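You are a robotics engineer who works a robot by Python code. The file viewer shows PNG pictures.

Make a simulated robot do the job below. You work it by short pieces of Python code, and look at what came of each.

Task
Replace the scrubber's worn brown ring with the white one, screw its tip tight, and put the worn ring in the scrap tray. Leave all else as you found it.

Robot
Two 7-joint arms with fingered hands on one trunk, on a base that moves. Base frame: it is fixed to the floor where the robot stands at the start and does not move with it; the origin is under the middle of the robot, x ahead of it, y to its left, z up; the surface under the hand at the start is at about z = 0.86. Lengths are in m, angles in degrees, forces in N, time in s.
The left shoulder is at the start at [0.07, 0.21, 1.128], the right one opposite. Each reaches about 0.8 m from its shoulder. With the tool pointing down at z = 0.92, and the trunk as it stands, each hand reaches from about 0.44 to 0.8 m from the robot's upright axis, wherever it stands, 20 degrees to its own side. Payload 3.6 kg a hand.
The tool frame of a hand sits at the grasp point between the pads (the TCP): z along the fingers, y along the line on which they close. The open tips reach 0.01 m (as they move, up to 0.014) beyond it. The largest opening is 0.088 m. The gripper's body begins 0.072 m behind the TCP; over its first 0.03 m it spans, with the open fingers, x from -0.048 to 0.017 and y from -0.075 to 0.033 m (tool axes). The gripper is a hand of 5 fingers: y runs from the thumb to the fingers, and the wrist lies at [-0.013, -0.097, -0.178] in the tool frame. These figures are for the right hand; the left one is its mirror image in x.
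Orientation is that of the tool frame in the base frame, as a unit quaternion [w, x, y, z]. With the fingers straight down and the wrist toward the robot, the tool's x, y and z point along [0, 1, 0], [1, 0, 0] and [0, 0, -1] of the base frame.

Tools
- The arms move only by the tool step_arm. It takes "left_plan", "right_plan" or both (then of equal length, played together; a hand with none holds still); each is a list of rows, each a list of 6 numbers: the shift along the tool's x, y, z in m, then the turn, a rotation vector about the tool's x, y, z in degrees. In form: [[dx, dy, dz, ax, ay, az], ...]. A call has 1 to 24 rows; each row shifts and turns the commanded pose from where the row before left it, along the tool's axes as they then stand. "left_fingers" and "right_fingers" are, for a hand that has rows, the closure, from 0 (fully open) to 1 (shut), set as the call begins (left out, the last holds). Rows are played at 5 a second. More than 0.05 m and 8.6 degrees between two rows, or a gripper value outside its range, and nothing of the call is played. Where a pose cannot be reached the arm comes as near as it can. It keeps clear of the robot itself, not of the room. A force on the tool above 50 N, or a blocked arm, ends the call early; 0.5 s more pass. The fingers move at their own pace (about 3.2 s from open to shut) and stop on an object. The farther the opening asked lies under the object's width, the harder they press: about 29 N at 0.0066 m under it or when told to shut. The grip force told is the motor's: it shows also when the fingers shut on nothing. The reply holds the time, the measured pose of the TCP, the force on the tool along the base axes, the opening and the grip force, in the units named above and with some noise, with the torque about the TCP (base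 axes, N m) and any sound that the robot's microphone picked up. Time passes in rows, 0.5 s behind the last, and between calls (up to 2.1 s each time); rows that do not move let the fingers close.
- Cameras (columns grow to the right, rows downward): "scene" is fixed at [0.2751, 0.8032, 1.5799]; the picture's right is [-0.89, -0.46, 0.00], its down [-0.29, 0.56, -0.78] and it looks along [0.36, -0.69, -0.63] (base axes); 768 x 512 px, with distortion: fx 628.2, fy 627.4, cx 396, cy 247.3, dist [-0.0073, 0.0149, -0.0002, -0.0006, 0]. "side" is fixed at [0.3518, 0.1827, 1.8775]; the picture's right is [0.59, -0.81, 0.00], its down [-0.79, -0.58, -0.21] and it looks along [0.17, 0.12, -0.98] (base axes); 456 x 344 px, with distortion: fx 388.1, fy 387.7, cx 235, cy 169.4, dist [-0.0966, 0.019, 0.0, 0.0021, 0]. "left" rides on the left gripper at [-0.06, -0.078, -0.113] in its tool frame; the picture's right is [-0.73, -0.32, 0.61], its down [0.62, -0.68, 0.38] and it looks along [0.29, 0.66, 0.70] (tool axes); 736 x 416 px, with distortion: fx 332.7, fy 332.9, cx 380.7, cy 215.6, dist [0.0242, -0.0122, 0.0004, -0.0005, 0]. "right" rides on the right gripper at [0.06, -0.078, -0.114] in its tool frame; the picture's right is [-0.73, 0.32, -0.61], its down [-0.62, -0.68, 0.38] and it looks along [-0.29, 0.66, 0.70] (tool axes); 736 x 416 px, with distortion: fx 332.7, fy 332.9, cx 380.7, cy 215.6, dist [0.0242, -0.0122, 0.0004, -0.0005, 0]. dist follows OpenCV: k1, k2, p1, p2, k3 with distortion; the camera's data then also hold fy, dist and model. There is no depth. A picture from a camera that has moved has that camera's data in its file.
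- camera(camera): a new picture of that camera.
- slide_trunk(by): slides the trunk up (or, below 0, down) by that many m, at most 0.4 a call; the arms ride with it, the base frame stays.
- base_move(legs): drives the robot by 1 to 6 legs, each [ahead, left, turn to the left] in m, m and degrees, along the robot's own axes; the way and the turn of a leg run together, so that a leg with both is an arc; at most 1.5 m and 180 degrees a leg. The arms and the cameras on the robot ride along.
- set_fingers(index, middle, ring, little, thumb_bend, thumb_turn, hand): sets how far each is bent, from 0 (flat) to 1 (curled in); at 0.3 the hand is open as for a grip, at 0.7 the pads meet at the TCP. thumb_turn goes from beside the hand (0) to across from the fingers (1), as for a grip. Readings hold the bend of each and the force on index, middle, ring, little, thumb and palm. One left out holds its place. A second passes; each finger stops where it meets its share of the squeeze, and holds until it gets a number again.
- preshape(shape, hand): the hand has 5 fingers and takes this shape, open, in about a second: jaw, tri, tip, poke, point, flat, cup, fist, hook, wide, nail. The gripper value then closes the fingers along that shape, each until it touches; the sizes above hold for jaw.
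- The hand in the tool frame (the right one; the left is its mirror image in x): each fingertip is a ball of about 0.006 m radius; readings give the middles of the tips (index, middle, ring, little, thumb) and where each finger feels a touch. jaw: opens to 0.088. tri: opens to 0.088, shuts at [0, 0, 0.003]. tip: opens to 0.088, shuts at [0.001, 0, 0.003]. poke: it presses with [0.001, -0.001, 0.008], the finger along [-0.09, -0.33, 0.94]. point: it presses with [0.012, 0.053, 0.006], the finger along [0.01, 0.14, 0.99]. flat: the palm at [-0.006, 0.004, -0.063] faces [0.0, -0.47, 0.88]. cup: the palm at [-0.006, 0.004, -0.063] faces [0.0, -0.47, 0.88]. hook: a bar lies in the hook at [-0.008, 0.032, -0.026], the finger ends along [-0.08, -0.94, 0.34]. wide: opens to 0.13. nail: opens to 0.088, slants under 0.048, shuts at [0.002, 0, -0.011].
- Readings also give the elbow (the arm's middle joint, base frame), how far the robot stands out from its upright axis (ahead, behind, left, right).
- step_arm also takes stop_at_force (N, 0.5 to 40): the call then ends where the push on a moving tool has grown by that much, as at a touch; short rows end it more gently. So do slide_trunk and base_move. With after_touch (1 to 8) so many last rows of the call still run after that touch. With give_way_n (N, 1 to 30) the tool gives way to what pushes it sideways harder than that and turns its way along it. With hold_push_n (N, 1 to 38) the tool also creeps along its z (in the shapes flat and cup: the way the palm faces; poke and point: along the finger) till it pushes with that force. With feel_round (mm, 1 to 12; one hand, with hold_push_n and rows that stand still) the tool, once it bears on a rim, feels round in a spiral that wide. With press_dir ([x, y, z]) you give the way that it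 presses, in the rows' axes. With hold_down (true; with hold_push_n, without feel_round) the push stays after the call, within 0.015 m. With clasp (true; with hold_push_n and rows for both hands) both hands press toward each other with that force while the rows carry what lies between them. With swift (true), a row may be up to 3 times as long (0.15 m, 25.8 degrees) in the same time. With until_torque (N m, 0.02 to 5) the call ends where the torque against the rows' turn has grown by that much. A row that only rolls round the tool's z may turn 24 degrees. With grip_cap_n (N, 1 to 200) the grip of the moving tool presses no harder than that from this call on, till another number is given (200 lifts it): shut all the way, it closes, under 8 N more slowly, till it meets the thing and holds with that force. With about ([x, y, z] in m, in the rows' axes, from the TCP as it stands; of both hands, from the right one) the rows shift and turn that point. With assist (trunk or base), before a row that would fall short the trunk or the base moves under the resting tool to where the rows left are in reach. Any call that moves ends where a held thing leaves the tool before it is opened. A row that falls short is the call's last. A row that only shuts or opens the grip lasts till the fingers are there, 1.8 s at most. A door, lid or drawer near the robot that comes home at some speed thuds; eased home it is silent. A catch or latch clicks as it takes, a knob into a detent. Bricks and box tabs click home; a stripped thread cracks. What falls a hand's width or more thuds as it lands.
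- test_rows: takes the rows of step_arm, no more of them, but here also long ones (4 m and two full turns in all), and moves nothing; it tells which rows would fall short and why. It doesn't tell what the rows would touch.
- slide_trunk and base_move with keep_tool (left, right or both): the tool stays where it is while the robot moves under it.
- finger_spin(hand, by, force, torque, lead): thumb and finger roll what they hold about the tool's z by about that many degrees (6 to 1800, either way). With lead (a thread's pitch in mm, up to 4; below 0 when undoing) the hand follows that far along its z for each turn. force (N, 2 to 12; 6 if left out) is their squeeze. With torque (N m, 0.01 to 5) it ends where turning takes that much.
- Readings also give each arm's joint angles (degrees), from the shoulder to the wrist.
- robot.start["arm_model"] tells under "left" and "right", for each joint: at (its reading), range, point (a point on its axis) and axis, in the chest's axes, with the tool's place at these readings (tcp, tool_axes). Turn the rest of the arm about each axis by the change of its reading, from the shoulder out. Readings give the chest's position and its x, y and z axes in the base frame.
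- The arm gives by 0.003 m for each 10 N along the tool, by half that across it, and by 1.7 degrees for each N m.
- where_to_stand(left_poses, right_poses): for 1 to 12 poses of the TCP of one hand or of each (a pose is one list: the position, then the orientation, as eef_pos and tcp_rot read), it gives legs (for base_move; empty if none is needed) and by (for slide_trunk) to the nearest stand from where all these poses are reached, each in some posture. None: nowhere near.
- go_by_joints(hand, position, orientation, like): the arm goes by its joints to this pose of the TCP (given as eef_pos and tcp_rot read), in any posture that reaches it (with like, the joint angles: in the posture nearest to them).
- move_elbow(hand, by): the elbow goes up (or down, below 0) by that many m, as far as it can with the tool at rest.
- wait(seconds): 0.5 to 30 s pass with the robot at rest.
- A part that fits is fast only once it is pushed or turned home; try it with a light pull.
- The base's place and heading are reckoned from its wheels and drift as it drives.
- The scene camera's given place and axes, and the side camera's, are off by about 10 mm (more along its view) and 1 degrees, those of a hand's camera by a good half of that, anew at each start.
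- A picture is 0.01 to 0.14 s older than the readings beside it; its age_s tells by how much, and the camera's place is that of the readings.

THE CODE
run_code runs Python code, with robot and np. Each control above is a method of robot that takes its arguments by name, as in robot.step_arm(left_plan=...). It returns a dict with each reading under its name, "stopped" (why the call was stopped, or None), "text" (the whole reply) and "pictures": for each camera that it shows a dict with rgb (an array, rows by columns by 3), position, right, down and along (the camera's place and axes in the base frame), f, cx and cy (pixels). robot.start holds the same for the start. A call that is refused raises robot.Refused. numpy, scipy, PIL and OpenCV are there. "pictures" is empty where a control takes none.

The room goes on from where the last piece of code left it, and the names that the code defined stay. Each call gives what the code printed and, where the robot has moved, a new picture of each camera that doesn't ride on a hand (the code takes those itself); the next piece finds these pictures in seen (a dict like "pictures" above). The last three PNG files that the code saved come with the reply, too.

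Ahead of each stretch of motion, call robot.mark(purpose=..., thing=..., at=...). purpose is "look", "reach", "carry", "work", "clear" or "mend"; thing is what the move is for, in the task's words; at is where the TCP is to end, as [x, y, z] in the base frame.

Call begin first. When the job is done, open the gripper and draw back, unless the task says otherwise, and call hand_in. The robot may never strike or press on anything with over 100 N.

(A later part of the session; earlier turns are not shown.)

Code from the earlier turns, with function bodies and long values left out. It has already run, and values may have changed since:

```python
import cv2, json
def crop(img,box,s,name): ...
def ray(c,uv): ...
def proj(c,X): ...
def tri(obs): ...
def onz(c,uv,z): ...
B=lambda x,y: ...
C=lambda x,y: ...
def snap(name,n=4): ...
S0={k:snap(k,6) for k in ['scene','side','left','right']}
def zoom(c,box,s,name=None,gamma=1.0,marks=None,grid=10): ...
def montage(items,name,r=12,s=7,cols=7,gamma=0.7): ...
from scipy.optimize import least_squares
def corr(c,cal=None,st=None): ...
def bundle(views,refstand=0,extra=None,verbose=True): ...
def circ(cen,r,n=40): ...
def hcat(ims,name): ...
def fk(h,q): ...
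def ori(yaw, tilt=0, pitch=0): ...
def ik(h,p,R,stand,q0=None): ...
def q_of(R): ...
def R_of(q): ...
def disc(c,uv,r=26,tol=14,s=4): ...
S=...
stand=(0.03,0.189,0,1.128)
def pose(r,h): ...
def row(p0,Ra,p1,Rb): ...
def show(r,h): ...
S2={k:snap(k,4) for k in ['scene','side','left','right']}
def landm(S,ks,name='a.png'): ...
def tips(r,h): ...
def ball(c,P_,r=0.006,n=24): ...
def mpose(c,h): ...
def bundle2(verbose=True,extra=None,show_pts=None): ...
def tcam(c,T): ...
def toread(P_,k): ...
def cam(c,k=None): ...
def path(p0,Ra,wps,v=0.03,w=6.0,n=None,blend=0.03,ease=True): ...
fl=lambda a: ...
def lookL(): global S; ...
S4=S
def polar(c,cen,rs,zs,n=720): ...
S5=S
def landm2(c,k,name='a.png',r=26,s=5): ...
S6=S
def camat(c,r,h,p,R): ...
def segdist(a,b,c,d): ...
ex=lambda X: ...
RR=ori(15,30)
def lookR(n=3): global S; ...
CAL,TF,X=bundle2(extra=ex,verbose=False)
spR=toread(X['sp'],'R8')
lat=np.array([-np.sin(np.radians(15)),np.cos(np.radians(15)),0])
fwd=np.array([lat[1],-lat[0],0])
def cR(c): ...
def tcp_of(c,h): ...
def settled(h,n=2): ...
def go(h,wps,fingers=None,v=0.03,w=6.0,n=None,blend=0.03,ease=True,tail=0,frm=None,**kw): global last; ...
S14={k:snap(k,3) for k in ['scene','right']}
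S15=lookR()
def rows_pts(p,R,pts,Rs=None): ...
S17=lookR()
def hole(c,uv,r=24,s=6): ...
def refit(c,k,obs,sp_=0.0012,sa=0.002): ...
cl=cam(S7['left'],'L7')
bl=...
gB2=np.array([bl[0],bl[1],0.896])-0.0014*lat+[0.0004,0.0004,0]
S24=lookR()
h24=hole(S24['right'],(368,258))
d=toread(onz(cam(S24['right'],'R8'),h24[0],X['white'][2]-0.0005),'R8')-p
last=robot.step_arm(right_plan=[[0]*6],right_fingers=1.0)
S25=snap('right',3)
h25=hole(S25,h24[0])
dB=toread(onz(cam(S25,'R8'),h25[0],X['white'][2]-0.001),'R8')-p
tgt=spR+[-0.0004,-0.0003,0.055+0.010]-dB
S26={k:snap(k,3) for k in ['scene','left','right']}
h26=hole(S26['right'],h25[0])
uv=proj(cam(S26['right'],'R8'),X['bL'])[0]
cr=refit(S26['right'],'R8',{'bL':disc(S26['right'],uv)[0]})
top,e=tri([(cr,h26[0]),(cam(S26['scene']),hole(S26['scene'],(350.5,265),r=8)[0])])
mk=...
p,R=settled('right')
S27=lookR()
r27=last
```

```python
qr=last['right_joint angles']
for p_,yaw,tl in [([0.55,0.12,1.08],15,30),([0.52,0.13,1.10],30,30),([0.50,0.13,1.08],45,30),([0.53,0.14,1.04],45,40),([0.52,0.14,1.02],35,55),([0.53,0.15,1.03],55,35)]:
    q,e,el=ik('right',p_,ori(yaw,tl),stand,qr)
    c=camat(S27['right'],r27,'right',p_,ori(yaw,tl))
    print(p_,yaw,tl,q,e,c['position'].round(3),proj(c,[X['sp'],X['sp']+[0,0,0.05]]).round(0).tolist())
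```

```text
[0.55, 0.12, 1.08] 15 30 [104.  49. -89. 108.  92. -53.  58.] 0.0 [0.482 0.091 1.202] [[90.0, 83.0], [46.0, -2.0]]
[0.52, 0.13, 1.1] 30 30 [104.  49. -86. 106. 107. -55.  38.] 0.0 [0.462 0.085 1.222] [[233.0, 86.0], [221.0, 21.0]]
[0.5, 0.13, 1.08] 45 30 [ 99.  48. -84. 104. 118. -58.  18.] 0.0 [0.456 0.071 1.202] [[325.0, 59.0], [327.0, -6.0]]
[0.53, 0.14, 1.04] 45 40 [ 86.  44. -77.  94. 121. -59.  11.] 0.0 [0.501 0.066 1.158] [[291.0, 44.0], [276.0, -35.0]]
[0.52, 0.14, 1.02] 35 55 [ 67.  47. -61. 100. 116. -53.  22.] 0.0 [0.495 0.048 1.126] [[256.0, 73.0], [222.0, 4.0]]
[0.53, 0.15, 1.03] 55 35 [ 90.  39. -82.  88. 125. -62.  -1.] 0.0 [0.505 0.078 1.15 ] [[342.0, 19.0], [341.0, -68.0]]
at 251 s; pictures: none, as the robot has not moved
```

```python
pRw=np.array([0.50,0.12,1.09])
robot.mark(purpose='clear',thing='blue ring',at=fl(pRw))
last=robot.step_arm(right_plan=[[0]*6],right_fingers=0.18);show(last,'right')
p,R=settled('right')
go('right',[(p+[0,0,0.06],R),(pRw,ori(30,30))],v=0.035,blend=0.035,frm=(p,R),fingers=0.0)
S28={k:snap(k,3) for k in ['scene','left','right']}
RT=ori(40);tT=np.array([0.5612,0.3507,1.102])
robot.mark(purpose='carry',thing="scrubber's tip",at=fl([tT[0],tT[1],1.087]))
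p,R=settled('left')
go('left',[([0.50,0.44,1.115],ori(-5)),(tT+[0,0,0.016],RT),(tT,RT)],v=0.02,w=7.5,blend=0.03,n=18,frm=(p,R))
S29={k:snap(k,3) for k in ['scene','left','right']};r29=last;print(tcp_of(S29['left'],'left')[0],tcp_of(S6['left'],'left')[0])
zoom(S29['left'],(280,170,736,416),3,'a.png',0.6,grid=20)
u=proj(cam(S29['right'],'R8'),X['sp'])[0];print(u)
hcat([zoom(s_['right'],(u[0]-45,u[1]-60,u[0]+45,u[1]+40),7,None,0.6) for s_ in (S28,S29)]+[zoom(S29['scene'],(325,255,385,335),8,None,0.6)],'b.png')
```

```text
stopped: None t 253.0
right [0.5639 0.3511 1.0318] y [0.966 0.257 0.001] z [-0.128  0.483 -0.866] F [-0.1, 0.2, -0.4] T [0.01, 0.01, -0.02] w 0.0742 g 0.1 [0.1, 0.0, 0.1, 0.1, 0.0, 0.0] q [119.6, 5.1, -117.6, 88.4, 89.5, -29.2, 88.4] chest [0.0321, 0.1897, 1.1278]
   left_mean force : [0.0, -0.07, -0.43]
   left_touch : [[-0.001, 0.0191, 0.0031], None, None, None, [0.0011, -0.0215, 0.0027]]
   right_mean force : [0.35, -0.47, 0.35]
   right joints allow a turn about the tool's z of : [70.0, -100.0]
stopped: None t 256.0
right [0.5003 0.1198 1.0897] y [0.865 0.502 0.002] z [-0.25   0.434 -0.866] F [0.9, -0.6, 0.2] T [-0.05, 0.0, 0.02] w 0.0819 g 0.0 [0.0, 0.1, 0.0, 0.1, 0.0, 0.0] q [118.8, 52.3, -104.9, 112.5, 114.8, -44.9, 35.7] chest [0.0299, 0.1869, 1.1288]
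   left_touch : [[0.0004, 0.0189, 0.0026], None, None, None, [0.0016, -0.021, 0.0029]]
   right joints allow a turn about the tool's z of : [110.0, -80.0]
stopped: None t 260.0
left [0.5638 0.3512 1.1037] y [0.765 0.644 0.001] z [-0.001  0.003 -1.   ] F [0.0, 0.3, -0.5] T [0.01, 0.02, -0.02] w 0.0331 g 12.3 [12.0, 0.1, 0.0, 0.0, 12.0, 0.1] q [146.1, 23.2, -135.5, 102.4, 99.8, -74.3, 101.3] chest [0.0315, 0.1865, 1.1279]
   left_touch : [[0.0002, 0.0192, 0.0027], None, None, None, [0.0006, -0.0205, 0.0031]]
   left joints allow a turn about the tool's z of : [140.0, -30.0]
[0.56383497 0.34919697 1.10274211] [0.56064876 0.34947217 1.08893879]
[248.80276032  63.78326664]
at 260 s; pictures: scene, side, a.png, b.png
```

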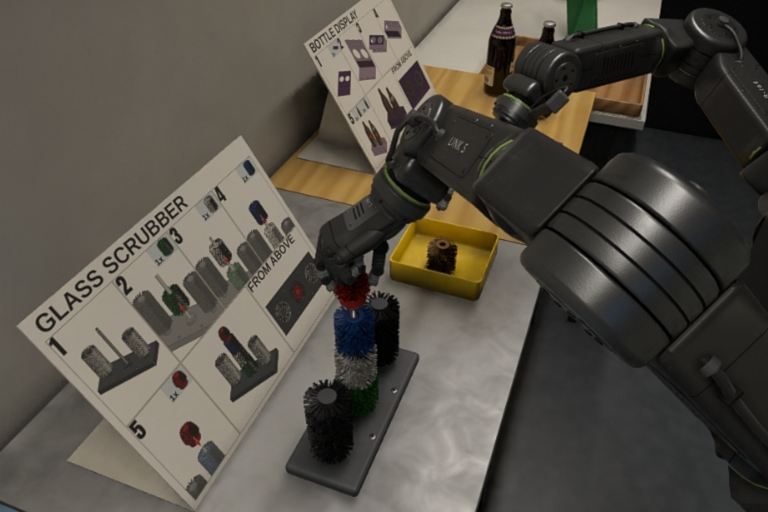

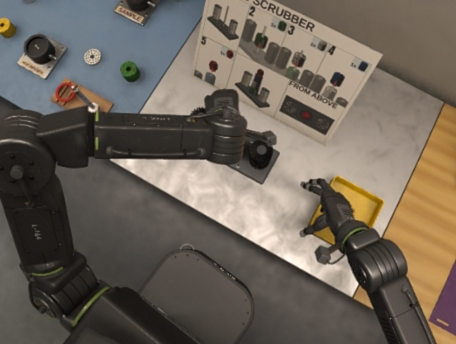

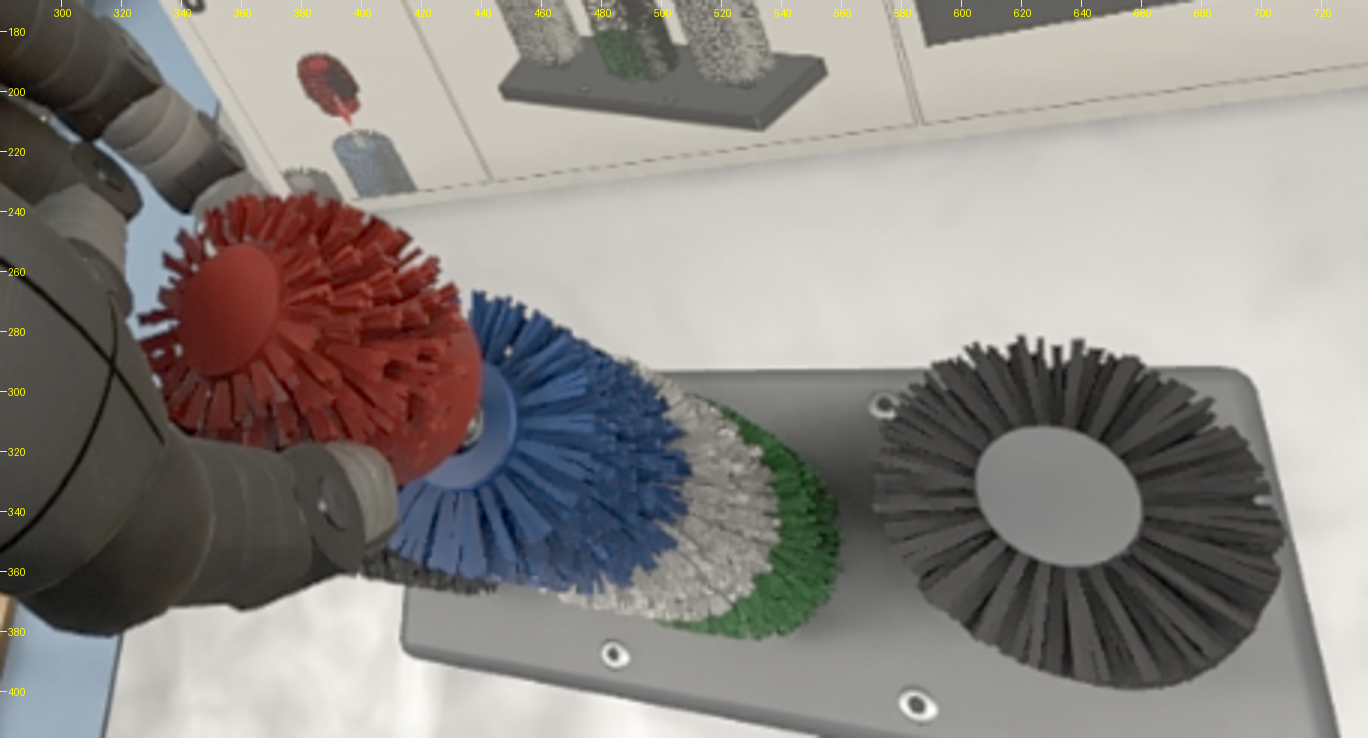

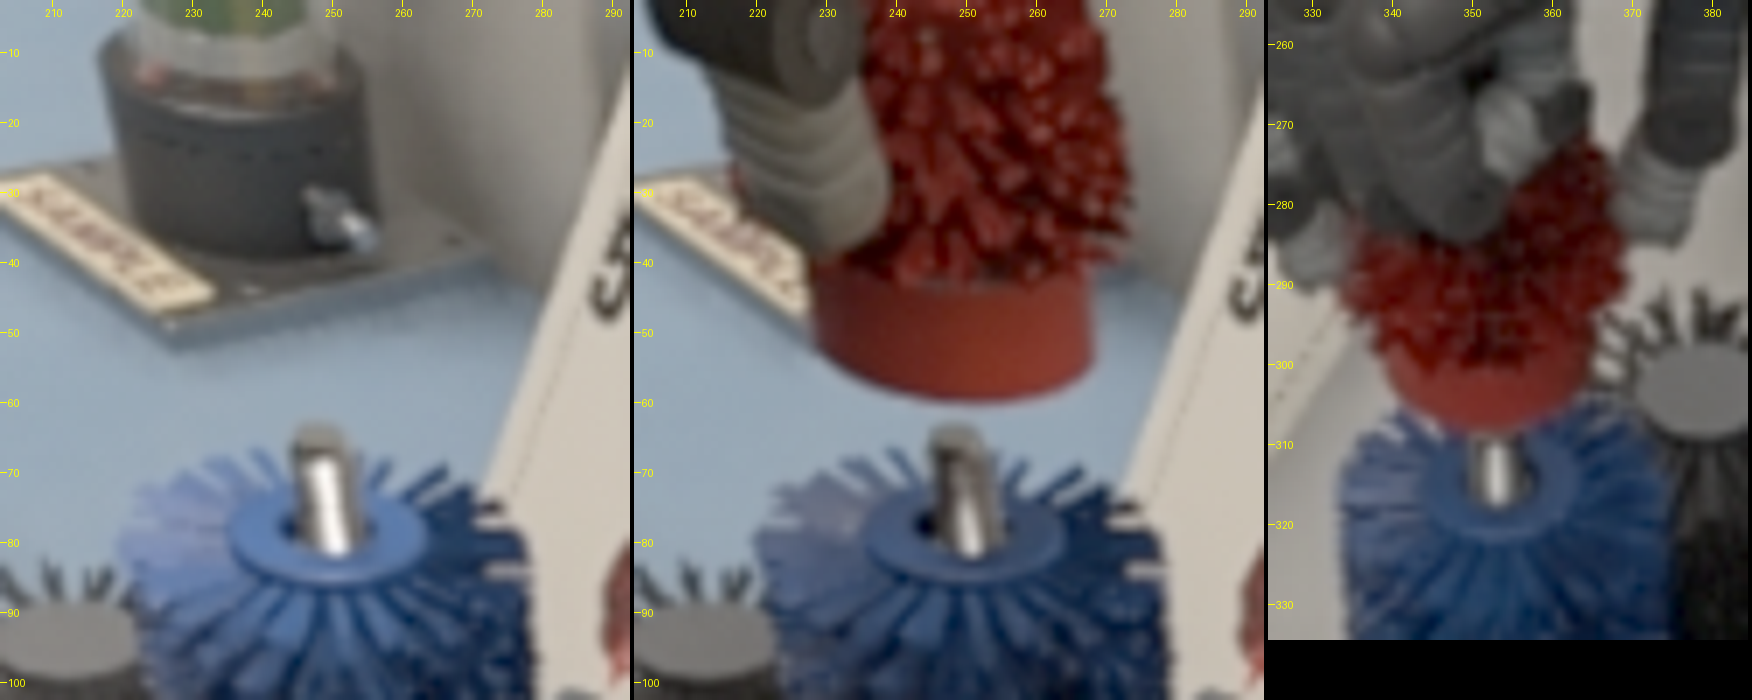

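```python
cr=refit(S29['right'],'R8',{'sp':(248.0,64.8)})
clf=refit(S29['left'],'L5',{'bR':disc(S29['left'],(632,335),r=44,tol=22)[0],'s1':(483.8,387.4),'s2':(585,404.3)})
def redness(c,uv):
    uv=np.array(uv,np.float32);a=cv2.remap(c['rgb'].astype(np.float32),uv[None,:,0],uv[None,:,1],cv2.INTER_LINEAR)[0];return a
def rim_pts(c,cen,r=0.016,span=80,L=4):
    d=c['position']-cen;a0=np.arctan2(d[1],d[0]);out=[]
    for a in a0+np.radians(np.linspace(-span,span,25)):
        e=lambda a:proj(c,cen+r*np.array([np.cos(a),np.sin(a),0]))[0]
        u=e(a);t=e(a+0.01)-u;n=np.array([t[1],-t[0]]);n/=np.linalg.norm(n)
        if n@(u-proj(c,cen)[0])<0:n=-n
        s=np.linspace(-L,L,65);col=redness(c,u+s[:,None]*n);A,B_=col[:6].mean(0),col[-6:].mean(0)
        if A[0]<1.6*A[1] or B_[0]>1.3*B_[1] or B_[2]<B_[0]*0.9: continue
        f=(col-A)@(B_-A)/((B_-A)@(B_-A));i=np.argmax(f>0.5);out.append(u+s[i]*n)
    return np.array(out)
def fit_rim(cams,cen,L=(4,3,6)):
    x=np.r_[cen,0.016]
    for it in range(3):
        E=[rim_pts(c,x[:3],x[3],L=l) for c,l in zip(cams,L)]
        def f(x):
            r=[]
            for c,e in zip(cams,E):
                if len(e)==0: continue
                ct=proj(c,circ(x[:3],x[3],120)).astype(np.float32)
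                r+=[cv2.pointPolygonTest(ct,(float(a),float(b)),True) for a,b in e]
            return np.array(r)
        s=least_squares(f,x,diff_step=[2e-4,3e-4,1e-4,5e-3],x_scale=0.001,loss='soft_l1',f_scale=0.3);x=s.x
    return x,E,np.abs(s.fun).mean()
cams=[cr,cam(S29['scene']),clf]
x,E,err=fit_rim(cams,X['sp']+[0.001,0,0.012]);print(x,err,[len(e) for e in E],'offset',(x[:3]-X['sp']).round(4))
topT=onz(clf,(355.0,272.6),x[2]+0.0425);print('top',topT,(topT-x[:3]).round(4))
mk=np.vstack([circ(x[:3],x[3]),X['sp']])
hcat([zoom(cr,(215,25,285,95),8,None,0.6,proj(cr,mk)),zoom(cams[1],(330,280,375,325),10,None,0.6,proj(cams[1],mk)),zoom(clf,(330,230,470,350),5,None,0.6,proj(clf,np.vstack([mk,circ(topT,0.009)])))],'a.png')
```

```text
refit [0.6 0.  0.5] [ 0.02 -0.02 -0.03] 0.3
refit [ 0.9  0.1 -0.8] [-0.09 -0.02  0.07] 1.4
[0.56278423 0.34972973 1.0735638  0.01570458] 0.4099340513482116 [25, 24, 21] offset [ 0.0019 -0.001   0.0114]
top [0.5632 0.3494 1.1161] [ 0.0004 -0.0003  0.0425]
at 260 s; pictures: a.png
```

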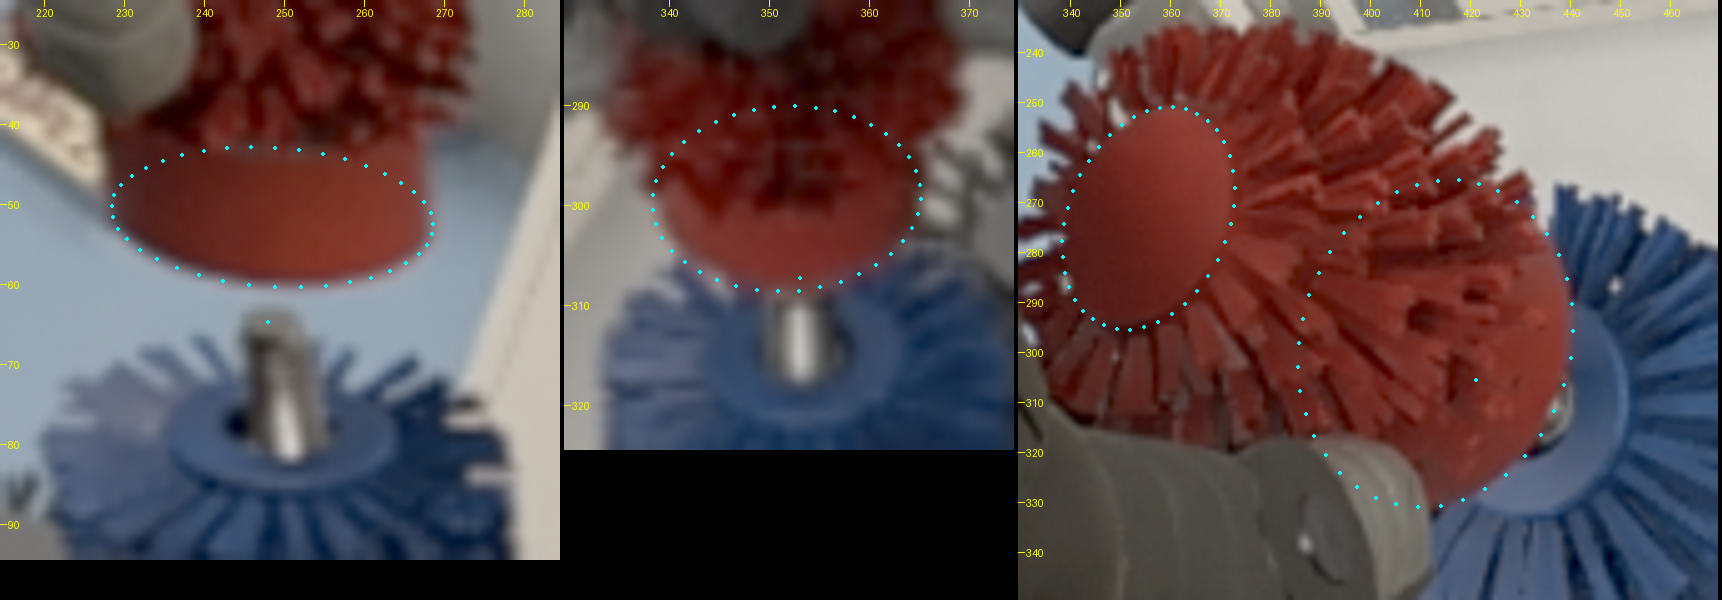

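```python
p,R=settled('left')
go('left',[(p+[-0.0019,0.001,-0.008],R)],n=3,ease=False,frm=(p,R))
def rim_now(guess):
    global S,cams
    S={k:snap(k,3) for k in ['scene','left','right']}
    c1=dict(cr);c1['rgb']=S['right']['rgb']
    cams=[c1,cam(S['scene'])]
    x,E,err=fit_rim(cams,guess,L=(3,2.5));print(x.round(4),round(err,2),[len(e) for e in E],'offset',(x[:3]-X['sp']).round(4))
    mk=np.vstack([circ(x[:3],x[3]),X['sp']])
    hcat([zoom(c1,(215,25,285,95),8,None,0.6,proj(cr,mk)),zoom(cams[1],(330,285,375,330),10,None,0.6,proj(cams[1],mk)),zoom(S['left'],(320,220,470,360),5,None,0.6)],'a.png')
    return x
x=rim_now(X['sp']+[0,0,0.0034])
```

```text
stopped: None t 261.0
left [0.5608 0.3528 1.0961] y [0.767 0.642 0.001] z [-0.001  0.003 -1.   ] F [0.1, 0.1, -0.8] T [0.0, -0.01, -0.02] w 0.0331 g 12.3 [12.0, 0.0, 0.0, 0.0, 12.0, 0.0] q [145.9, 23.6, -135.9, 103.9, 98.8, -73.7, 102.5] chest [0.0313, 0.1864, 1.1279]
   left_touch : [[-0.0001, 0.0196, 0.003], None, None, None, [0.0005, -0.0212, 0.0032]]
   left joints allow a turn about the tool's z of : [140.0, -30.0]
[0.56   0.3511 1.0661 0.0156] 0.23 [22, 25] offset [-0.0009  0.0004  0.004 ]
at 261 s; pictures: scene, side, a.png
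```

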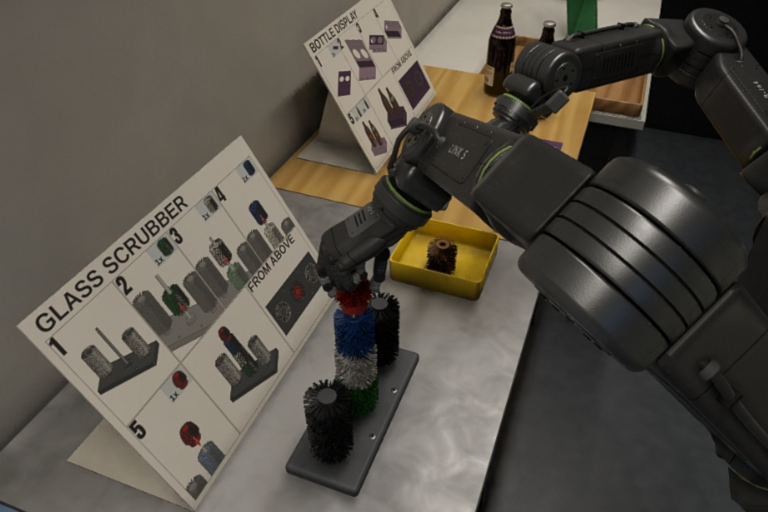

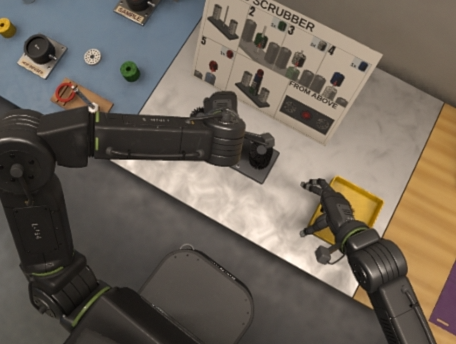

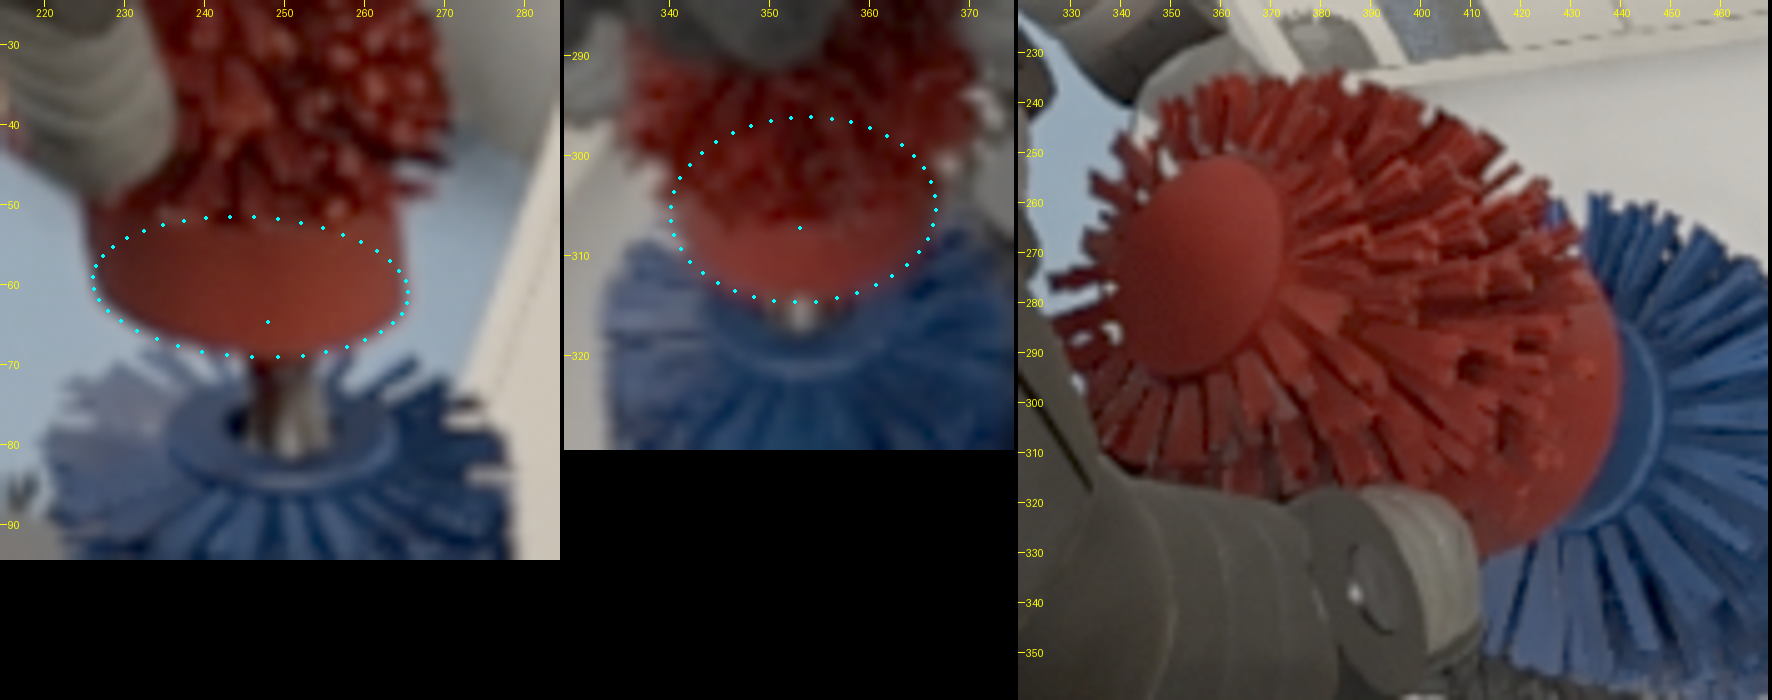

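```python
p,R=settled('left')
go('left',[(p+[0.0006,-0.0003,-0.002],R),(p+[0.0006,-0.0003,-0.014],R)],n=9,ease=False,blend=0.001,stop_at_force=2.5,frm=(p,R))
dz=settled('left')[0][2]-p[2];print(dz)
x=rim_now(np.r_[X['sp'][:2],x[2]+dz])
```

```text
stopped: stopped in row 6 (left hand): the force on the tool changed by as much as was asked; the commanded pose now lies on the row's line, as far along as the tool got t 262.6
left [0.5606 0.3509 1.0891] y [0.767 0.642 0.001] z [-0.001  0.003 -1.   ] F [0.7, -0.5, -0.6] T [-0.03, 0.01, -0.04] w 0.0331 g 12.6 [12.5, 0.1, 0.0, 0.0, 11.6, 0.1] q [145.4, 23.5, -135.9, 104.3, 98.3, -73.4, 103.3] chest [0.0315, 0.1866, 1.1279]
   left_touch : [[0.0006, 0.0202, 0.0031], None, None, None, [0.0015, -0.0206, 0.0024]]
   left joints allow a turn about the tool's z of : [140.0, -30.0]
   stopped in row 6 (left hand) : the force on the tool changed by as much as was asked; the commanded pose now lies on the row's line, as far along as the tool got
-0.005287041716718566
[0.5607 0.3503 1.0607 0.0156] 0.25 [20, 25] offset [-0.0001 -0.0005 -0.0015]
at 263 s; pictures: scene, side, a.png
```

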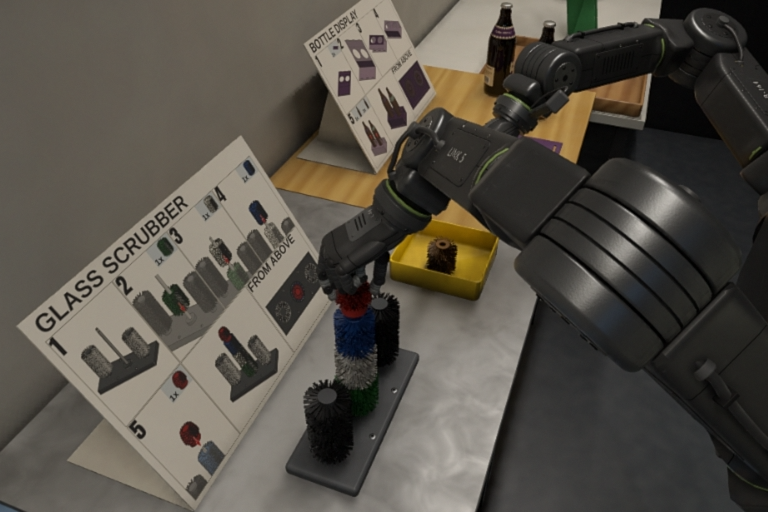

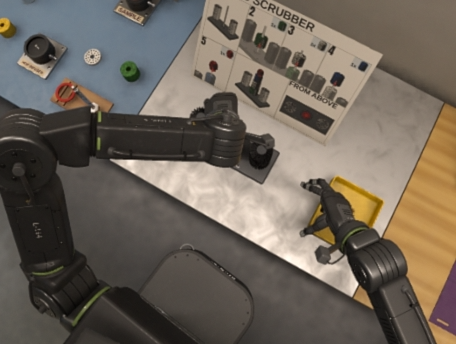

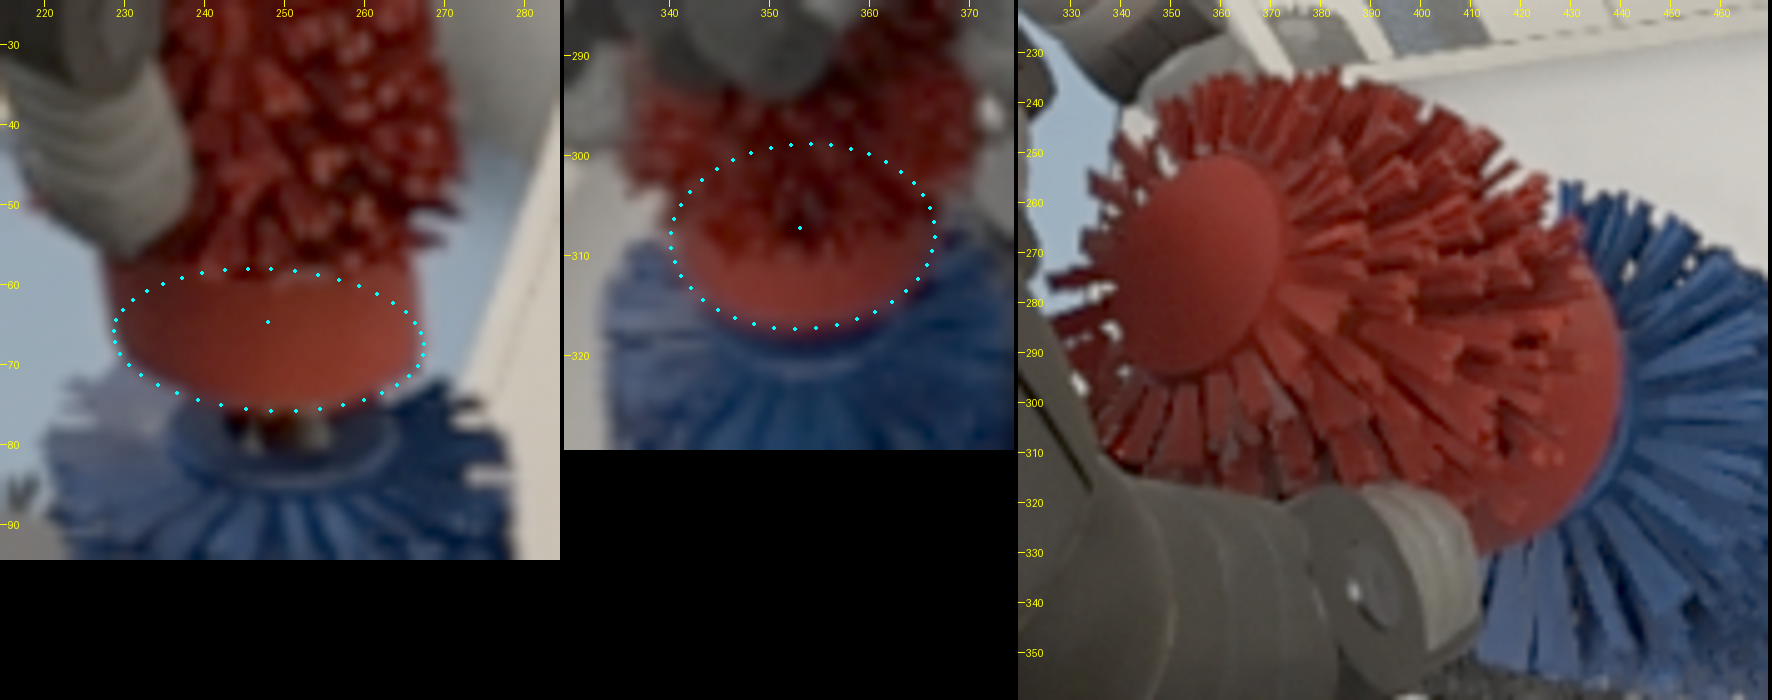

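```python
def rim_z(c,z0,L=2.5):
    z=z0
    for it in range(3):
        E=rim_pts(c,np.r_[X['sp'][:2],z],0.0156,span=55,L=L)
        zs=np.arange(z-0.004,z+0.004,0.0001)
        cs=[np.mean([abs(cv2.pointPolygonTest(proj(c,circ(np.r_[X['sp'][:2],q],0.0156,90)).astype(np.float32),(float(a),float(b)),True)) for a,b in E]) for q in zs]
        z=zs[int(np.argmin(cs))]
    return round(z,4)
print('tight',rim_z(cam(S0['scene']),1.051),rim_z(cam(S2['scene']),1.051),'180',rim_z(cam(S4['scene']),1.051),'800',rim_z(cam(S5['scene']),1.054),'off',rim_z(cam(S6['scene']),1.059),'now',rim_z(cam(S['scene']),1.0607))
robot.mark(purpose='work',thing="scrubber's tip",at=[0.561,0.351,1.08])
last=robot.step_arm(left_plan=[[0]*6]*5,hold_push_n=3.0);show(last,'left')
x=rim_now(np.r_[X['sp'][:2],1.0607+pose(last,'left')[0][2]-1.0895]);print(rim_z(cams[1],x[2]),rim_z(cams[0],x[2]))
```

```text
tight 1.0508 1.0508 180 1.0513 800 1.0536 off 1.0611 now 1.0609
stopped: None t 263.9
left [0.5609 0.3515 1.0858] y [0.767 0.642 0.003] z [-0.     0.004 -1.   ] F [0.5, 0.3, -0.7] T [0.04, -0.06, 0.01] w 0.0327 g 11.9 [12.4, 0.1, 0.0, 0.0, 11.7, 0.0] q [145.0, 23.6, -136.1, 104.7, 97.6, -73.0, 104.0] chest [0.0316, 0.1863, 1.1279]
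   left_mean force : [0.41, 0.38, -0.11]
   left_touch : [[-0.0005, 0.02, 0.0043], None, None, None, [0.0006, -0.0195, 0.0016]]
   right_mean force : [0.22, 0.25, 0.19]
   left joints allow a turn about the tool's z of : [140.0, -30.0]
[0.561  0.3506 1.0552 0.0155] 0.08 [25, 25] offset [ 0.0002 -0.0002 -0.0069]
1.0555 1.0552
at 264 s; pictures: scene, side, a.png
```

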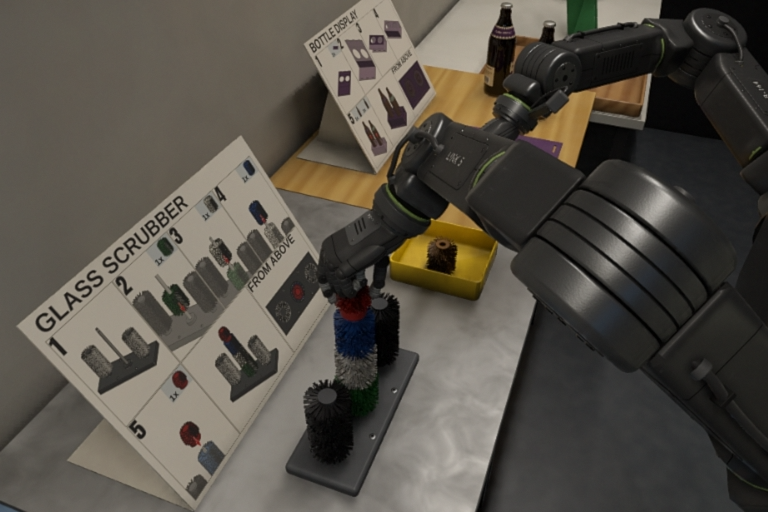

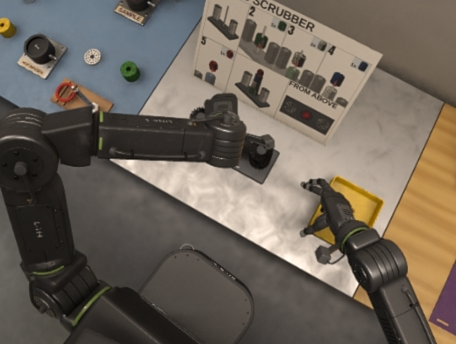

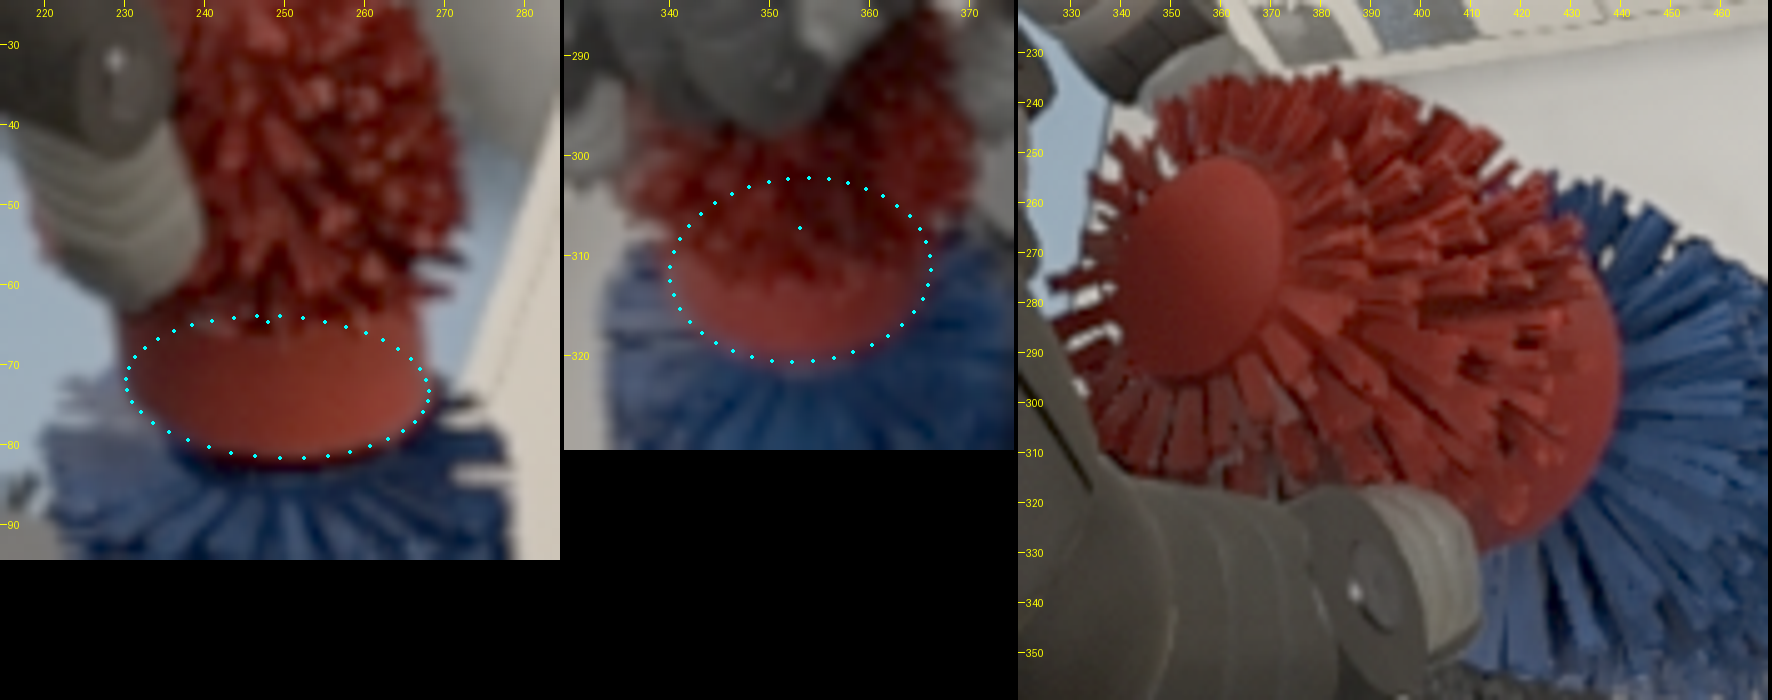

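```python
last=robot.step_arm(left_plan=[[0,0,0,0,0,a] for a in (3,6,8,8,8,8,8,8,8,8,8,8,8,8,6,4)],hold_push_n=3.0,until_torque=0.15);show(last,'left')
x=rim_now(np.r_[X['sp'][:2],1.055]);print(rim_z(cams[0],x[2]))
```

```text
stopped: None t 267.6
left [0.561  0.3514 1.0841] y [ 0.264 -0.965  0.006] z [-0.001 -0.006 -1.   ] F [1.2, -1.6, 3.5] T [-0.01, -0.03, 0.04] w 0.0327 g 12.0 [13.0, 0.0, 0.0, 0.0, 11.5, 0.0] q [116.2, 48.8, -103.7, 88.7, 129.7, -66.7, -39.2] chest [0.0313, 0.1864, 1.128]
   left_touch : [[-0.0002, 0.0194, 0.0035], None, None, None, [0.0013, -0.0199, 0.0024]]
   left joints allow a turn about the tool's z of : [30.0, -140.0]
[0.5762 0.3844 1.0352 0.0171] 0.12 [25, 0] offset [ 0.0153  0.0336 -0.0269]
numpy/_core/fromnumeric.py:3860: RuntimeWarning: Mean of empty slice.
  return _methods._mean(a, axis=axis, dtype=dtype,
numpy/_core/_methods.py:144: RuntimeWarning: invalid value encountered in scalar divide
  ret = ret.dtype.type(ret / rcount)
1.0232
at 268 s; pictures: scene, side, a.png
```

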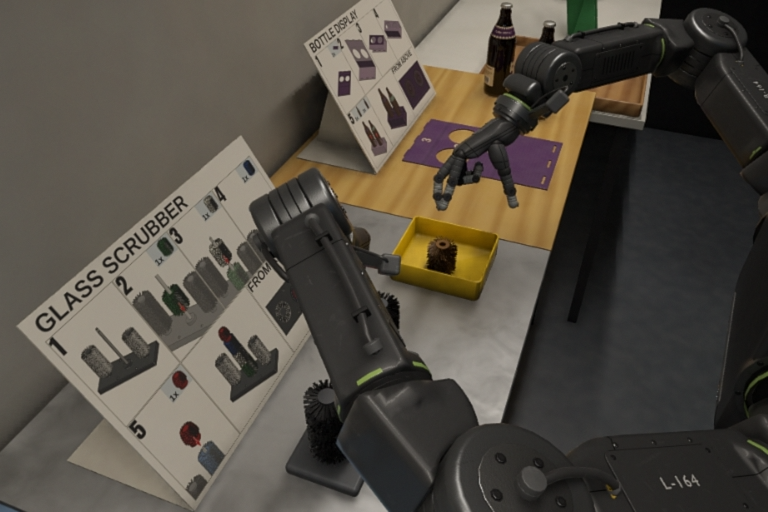

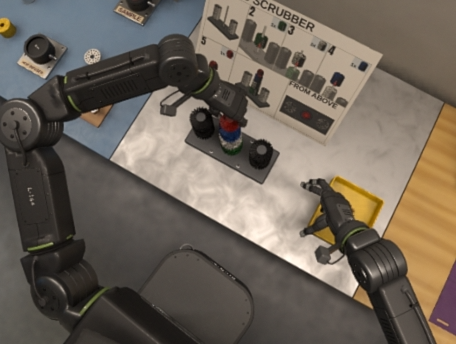

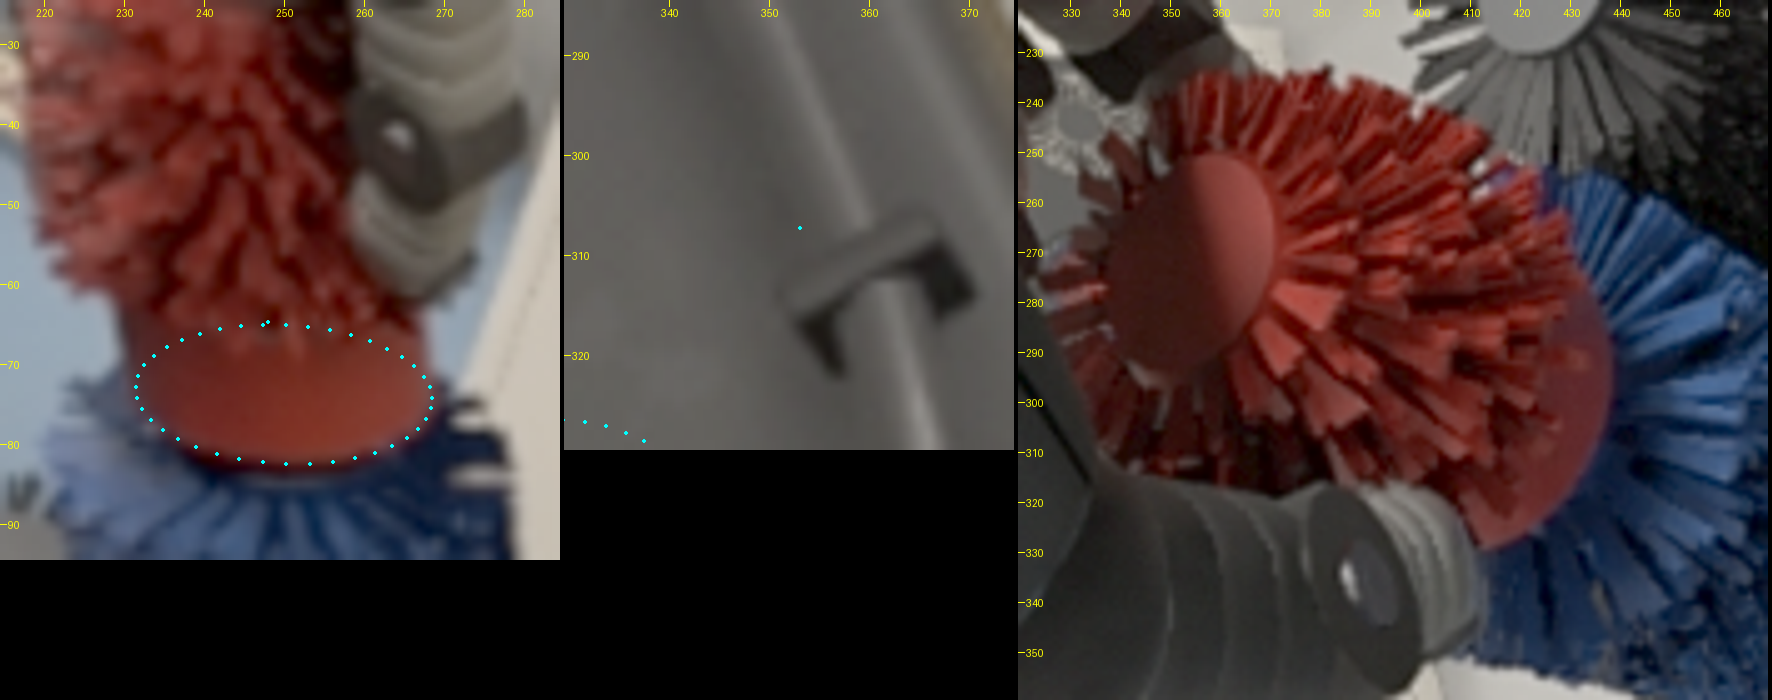

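```python
print(rim_z(cams[0],1.055))
last=robot.step_arm(left_plan=[[0]*6,[0]*6,[0,0,-0.001,0,0,0]]+[[0,0,0,0,0,-a] for a in (8,16,20,20,20,16,8)],left_fingers=0.4);show(last,'left')
def rimR(z0):
    global S
    S={k:snap(k,3) for k in ['scene','left','right']}
    c1=dict(cr);c1['rgb']=S['right']['rgb'];z=rim_z(c1,z0);print('rim z',z)
    hcat([zoom(c1,(205,15,295,105),7,None,0.6),zoom(S['scene'],(330,270,375,330),10,None,0.6),zoom(S['left'],(320,220,470,360),4.5,None,0.6)],'a.png');return z
z=rimR(1.055)
last=robot.finger_spin(hand='left',by=570,force=8,lead=1.25,torque=0.25);show(last,'left')
z=rimR(z-0.002)
```

```text
1.0547
stopped: None t 271.0
left [0.5613 0.3517 1.0846] y [0.839 0.544 0.004] z [ 0.004 -0.    -1.   ] F [-0.1, -0.4, -0.5] T [-0.02, -0.05, -0.01] w 0.0528 g 0.0 [0.0, 0.1, 0.0, 0.0, 0.1, 0.1] q [140.6, 30.0, -129.2, 106.7, 91.0, -75.5, 99.2] chest [0.0312, 0.1864, 1.128]
   left joints allow a turn about the tool's z of : [130.0, -40.0]
rim z 1.0547
stopped: None t 305.7
left [0.5612 0.3512 1.082 ] y [0.841 0.541 0.002] z [ 0.001  0.002 -1.   ] F [0.0, 0.8, 0.3] T [0.05, -0.02, -0.01] w 0.0452 g 0.0 [0.1, 0.1, 0.0, 0.1, 0.0, 0.0] q [140.3, 30.1, -129.2, 107.0, 90.7, -75.4, 99.3] chest [0.0313, 0.1865, 1.128]
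   left_mean force : [0.34, 0.24, -0.05]
   right_mean force : [-0.14, -0.01, 0.22]
   fingers rolled : 568.0
   strokes : 16
rim z 1.0522
at 306 s; pictures: scene, side, a.png
```

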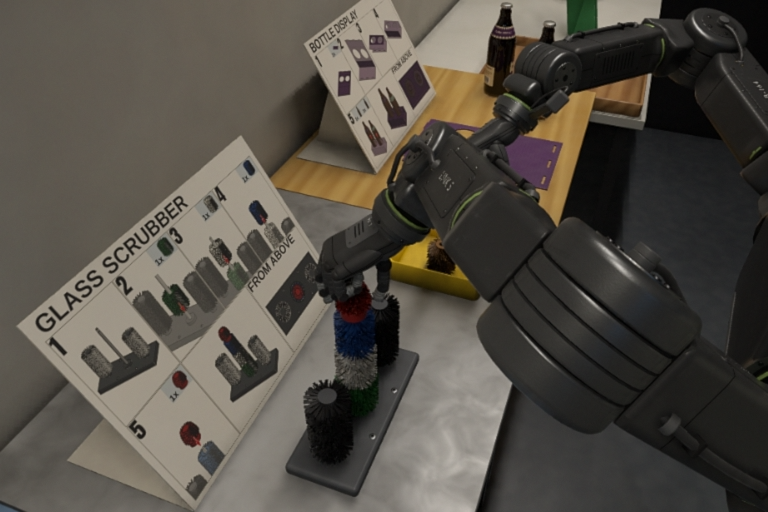

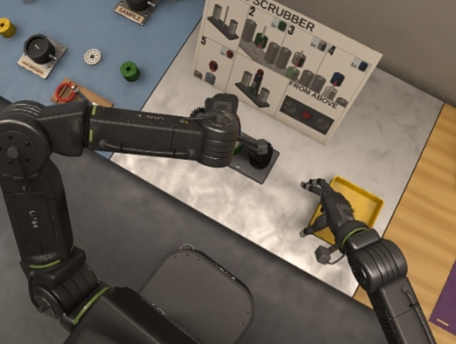

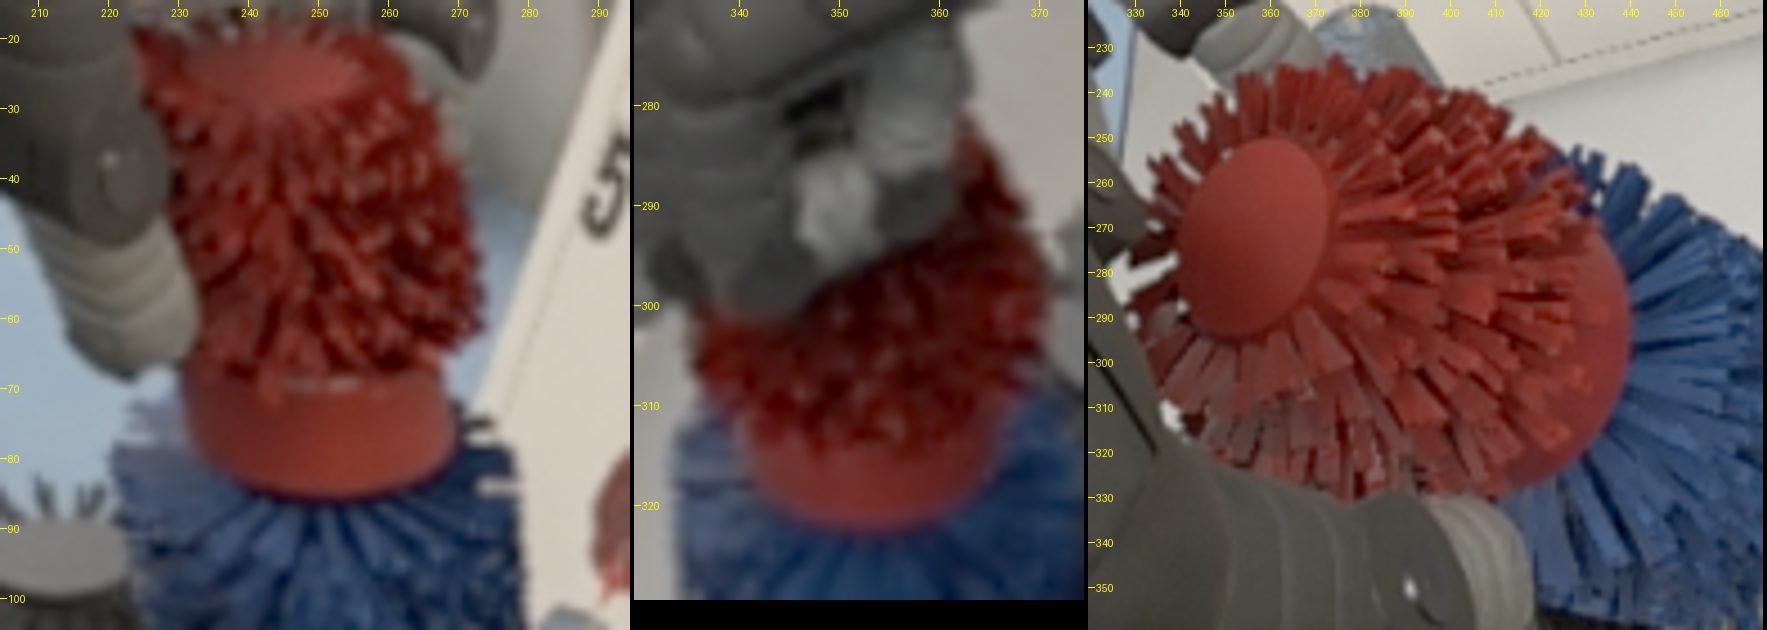

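```python
last=robot.finger_spin(hand='left',by=900,force=8,lead=1.4,torque=0.25);show(last,'left');print(last['text'][-250:])
z=rimR(1.051);print(rim_z(cam(S['scene']),1.051));S30=S;r30=last
```

```text
stopped: the twist at the wrist rose to the torque asked for t 359.2
left [0.5623 0.3542 1.0831] y [ 0.989 -0.145 -0.004] z [-0.004  0.002 -1.   ] F [-0.9, -0.2, -0.3] T [-0.04, 0.01, 0.01] w 0.0456 g 0.1 [0.0, 0.0, 0.0, 0.0, 0.1, 0.0] q [135.2, 45.8, -121.9, 110.1, 89.4, -59.6, 55.4] chest [0.0313, 0.1868, 1.128]
   left_mean force : [0.06, -0.2, 0.21]
   right_mean force : [-0.04, -0.01, -0.01]
   fingers rolled : 623.0
   strokes : 20
nds out: [0.577, 0.267, 0.488, 0.506]
chest position: [0.0313, 0.1868, 1.128]
chest axes: [[1.0, -0.0011, -0.0027], [0.0011, 1.0, 0.0], [0.0027, 0.0, 1.0]]
fingers rolled: 623.0
strokes: 20
stopped: the twist at the wrist rose to the torque asked for
rim z 1.05
1.0507
at 359 s; pictures: scene, side, a.png
```

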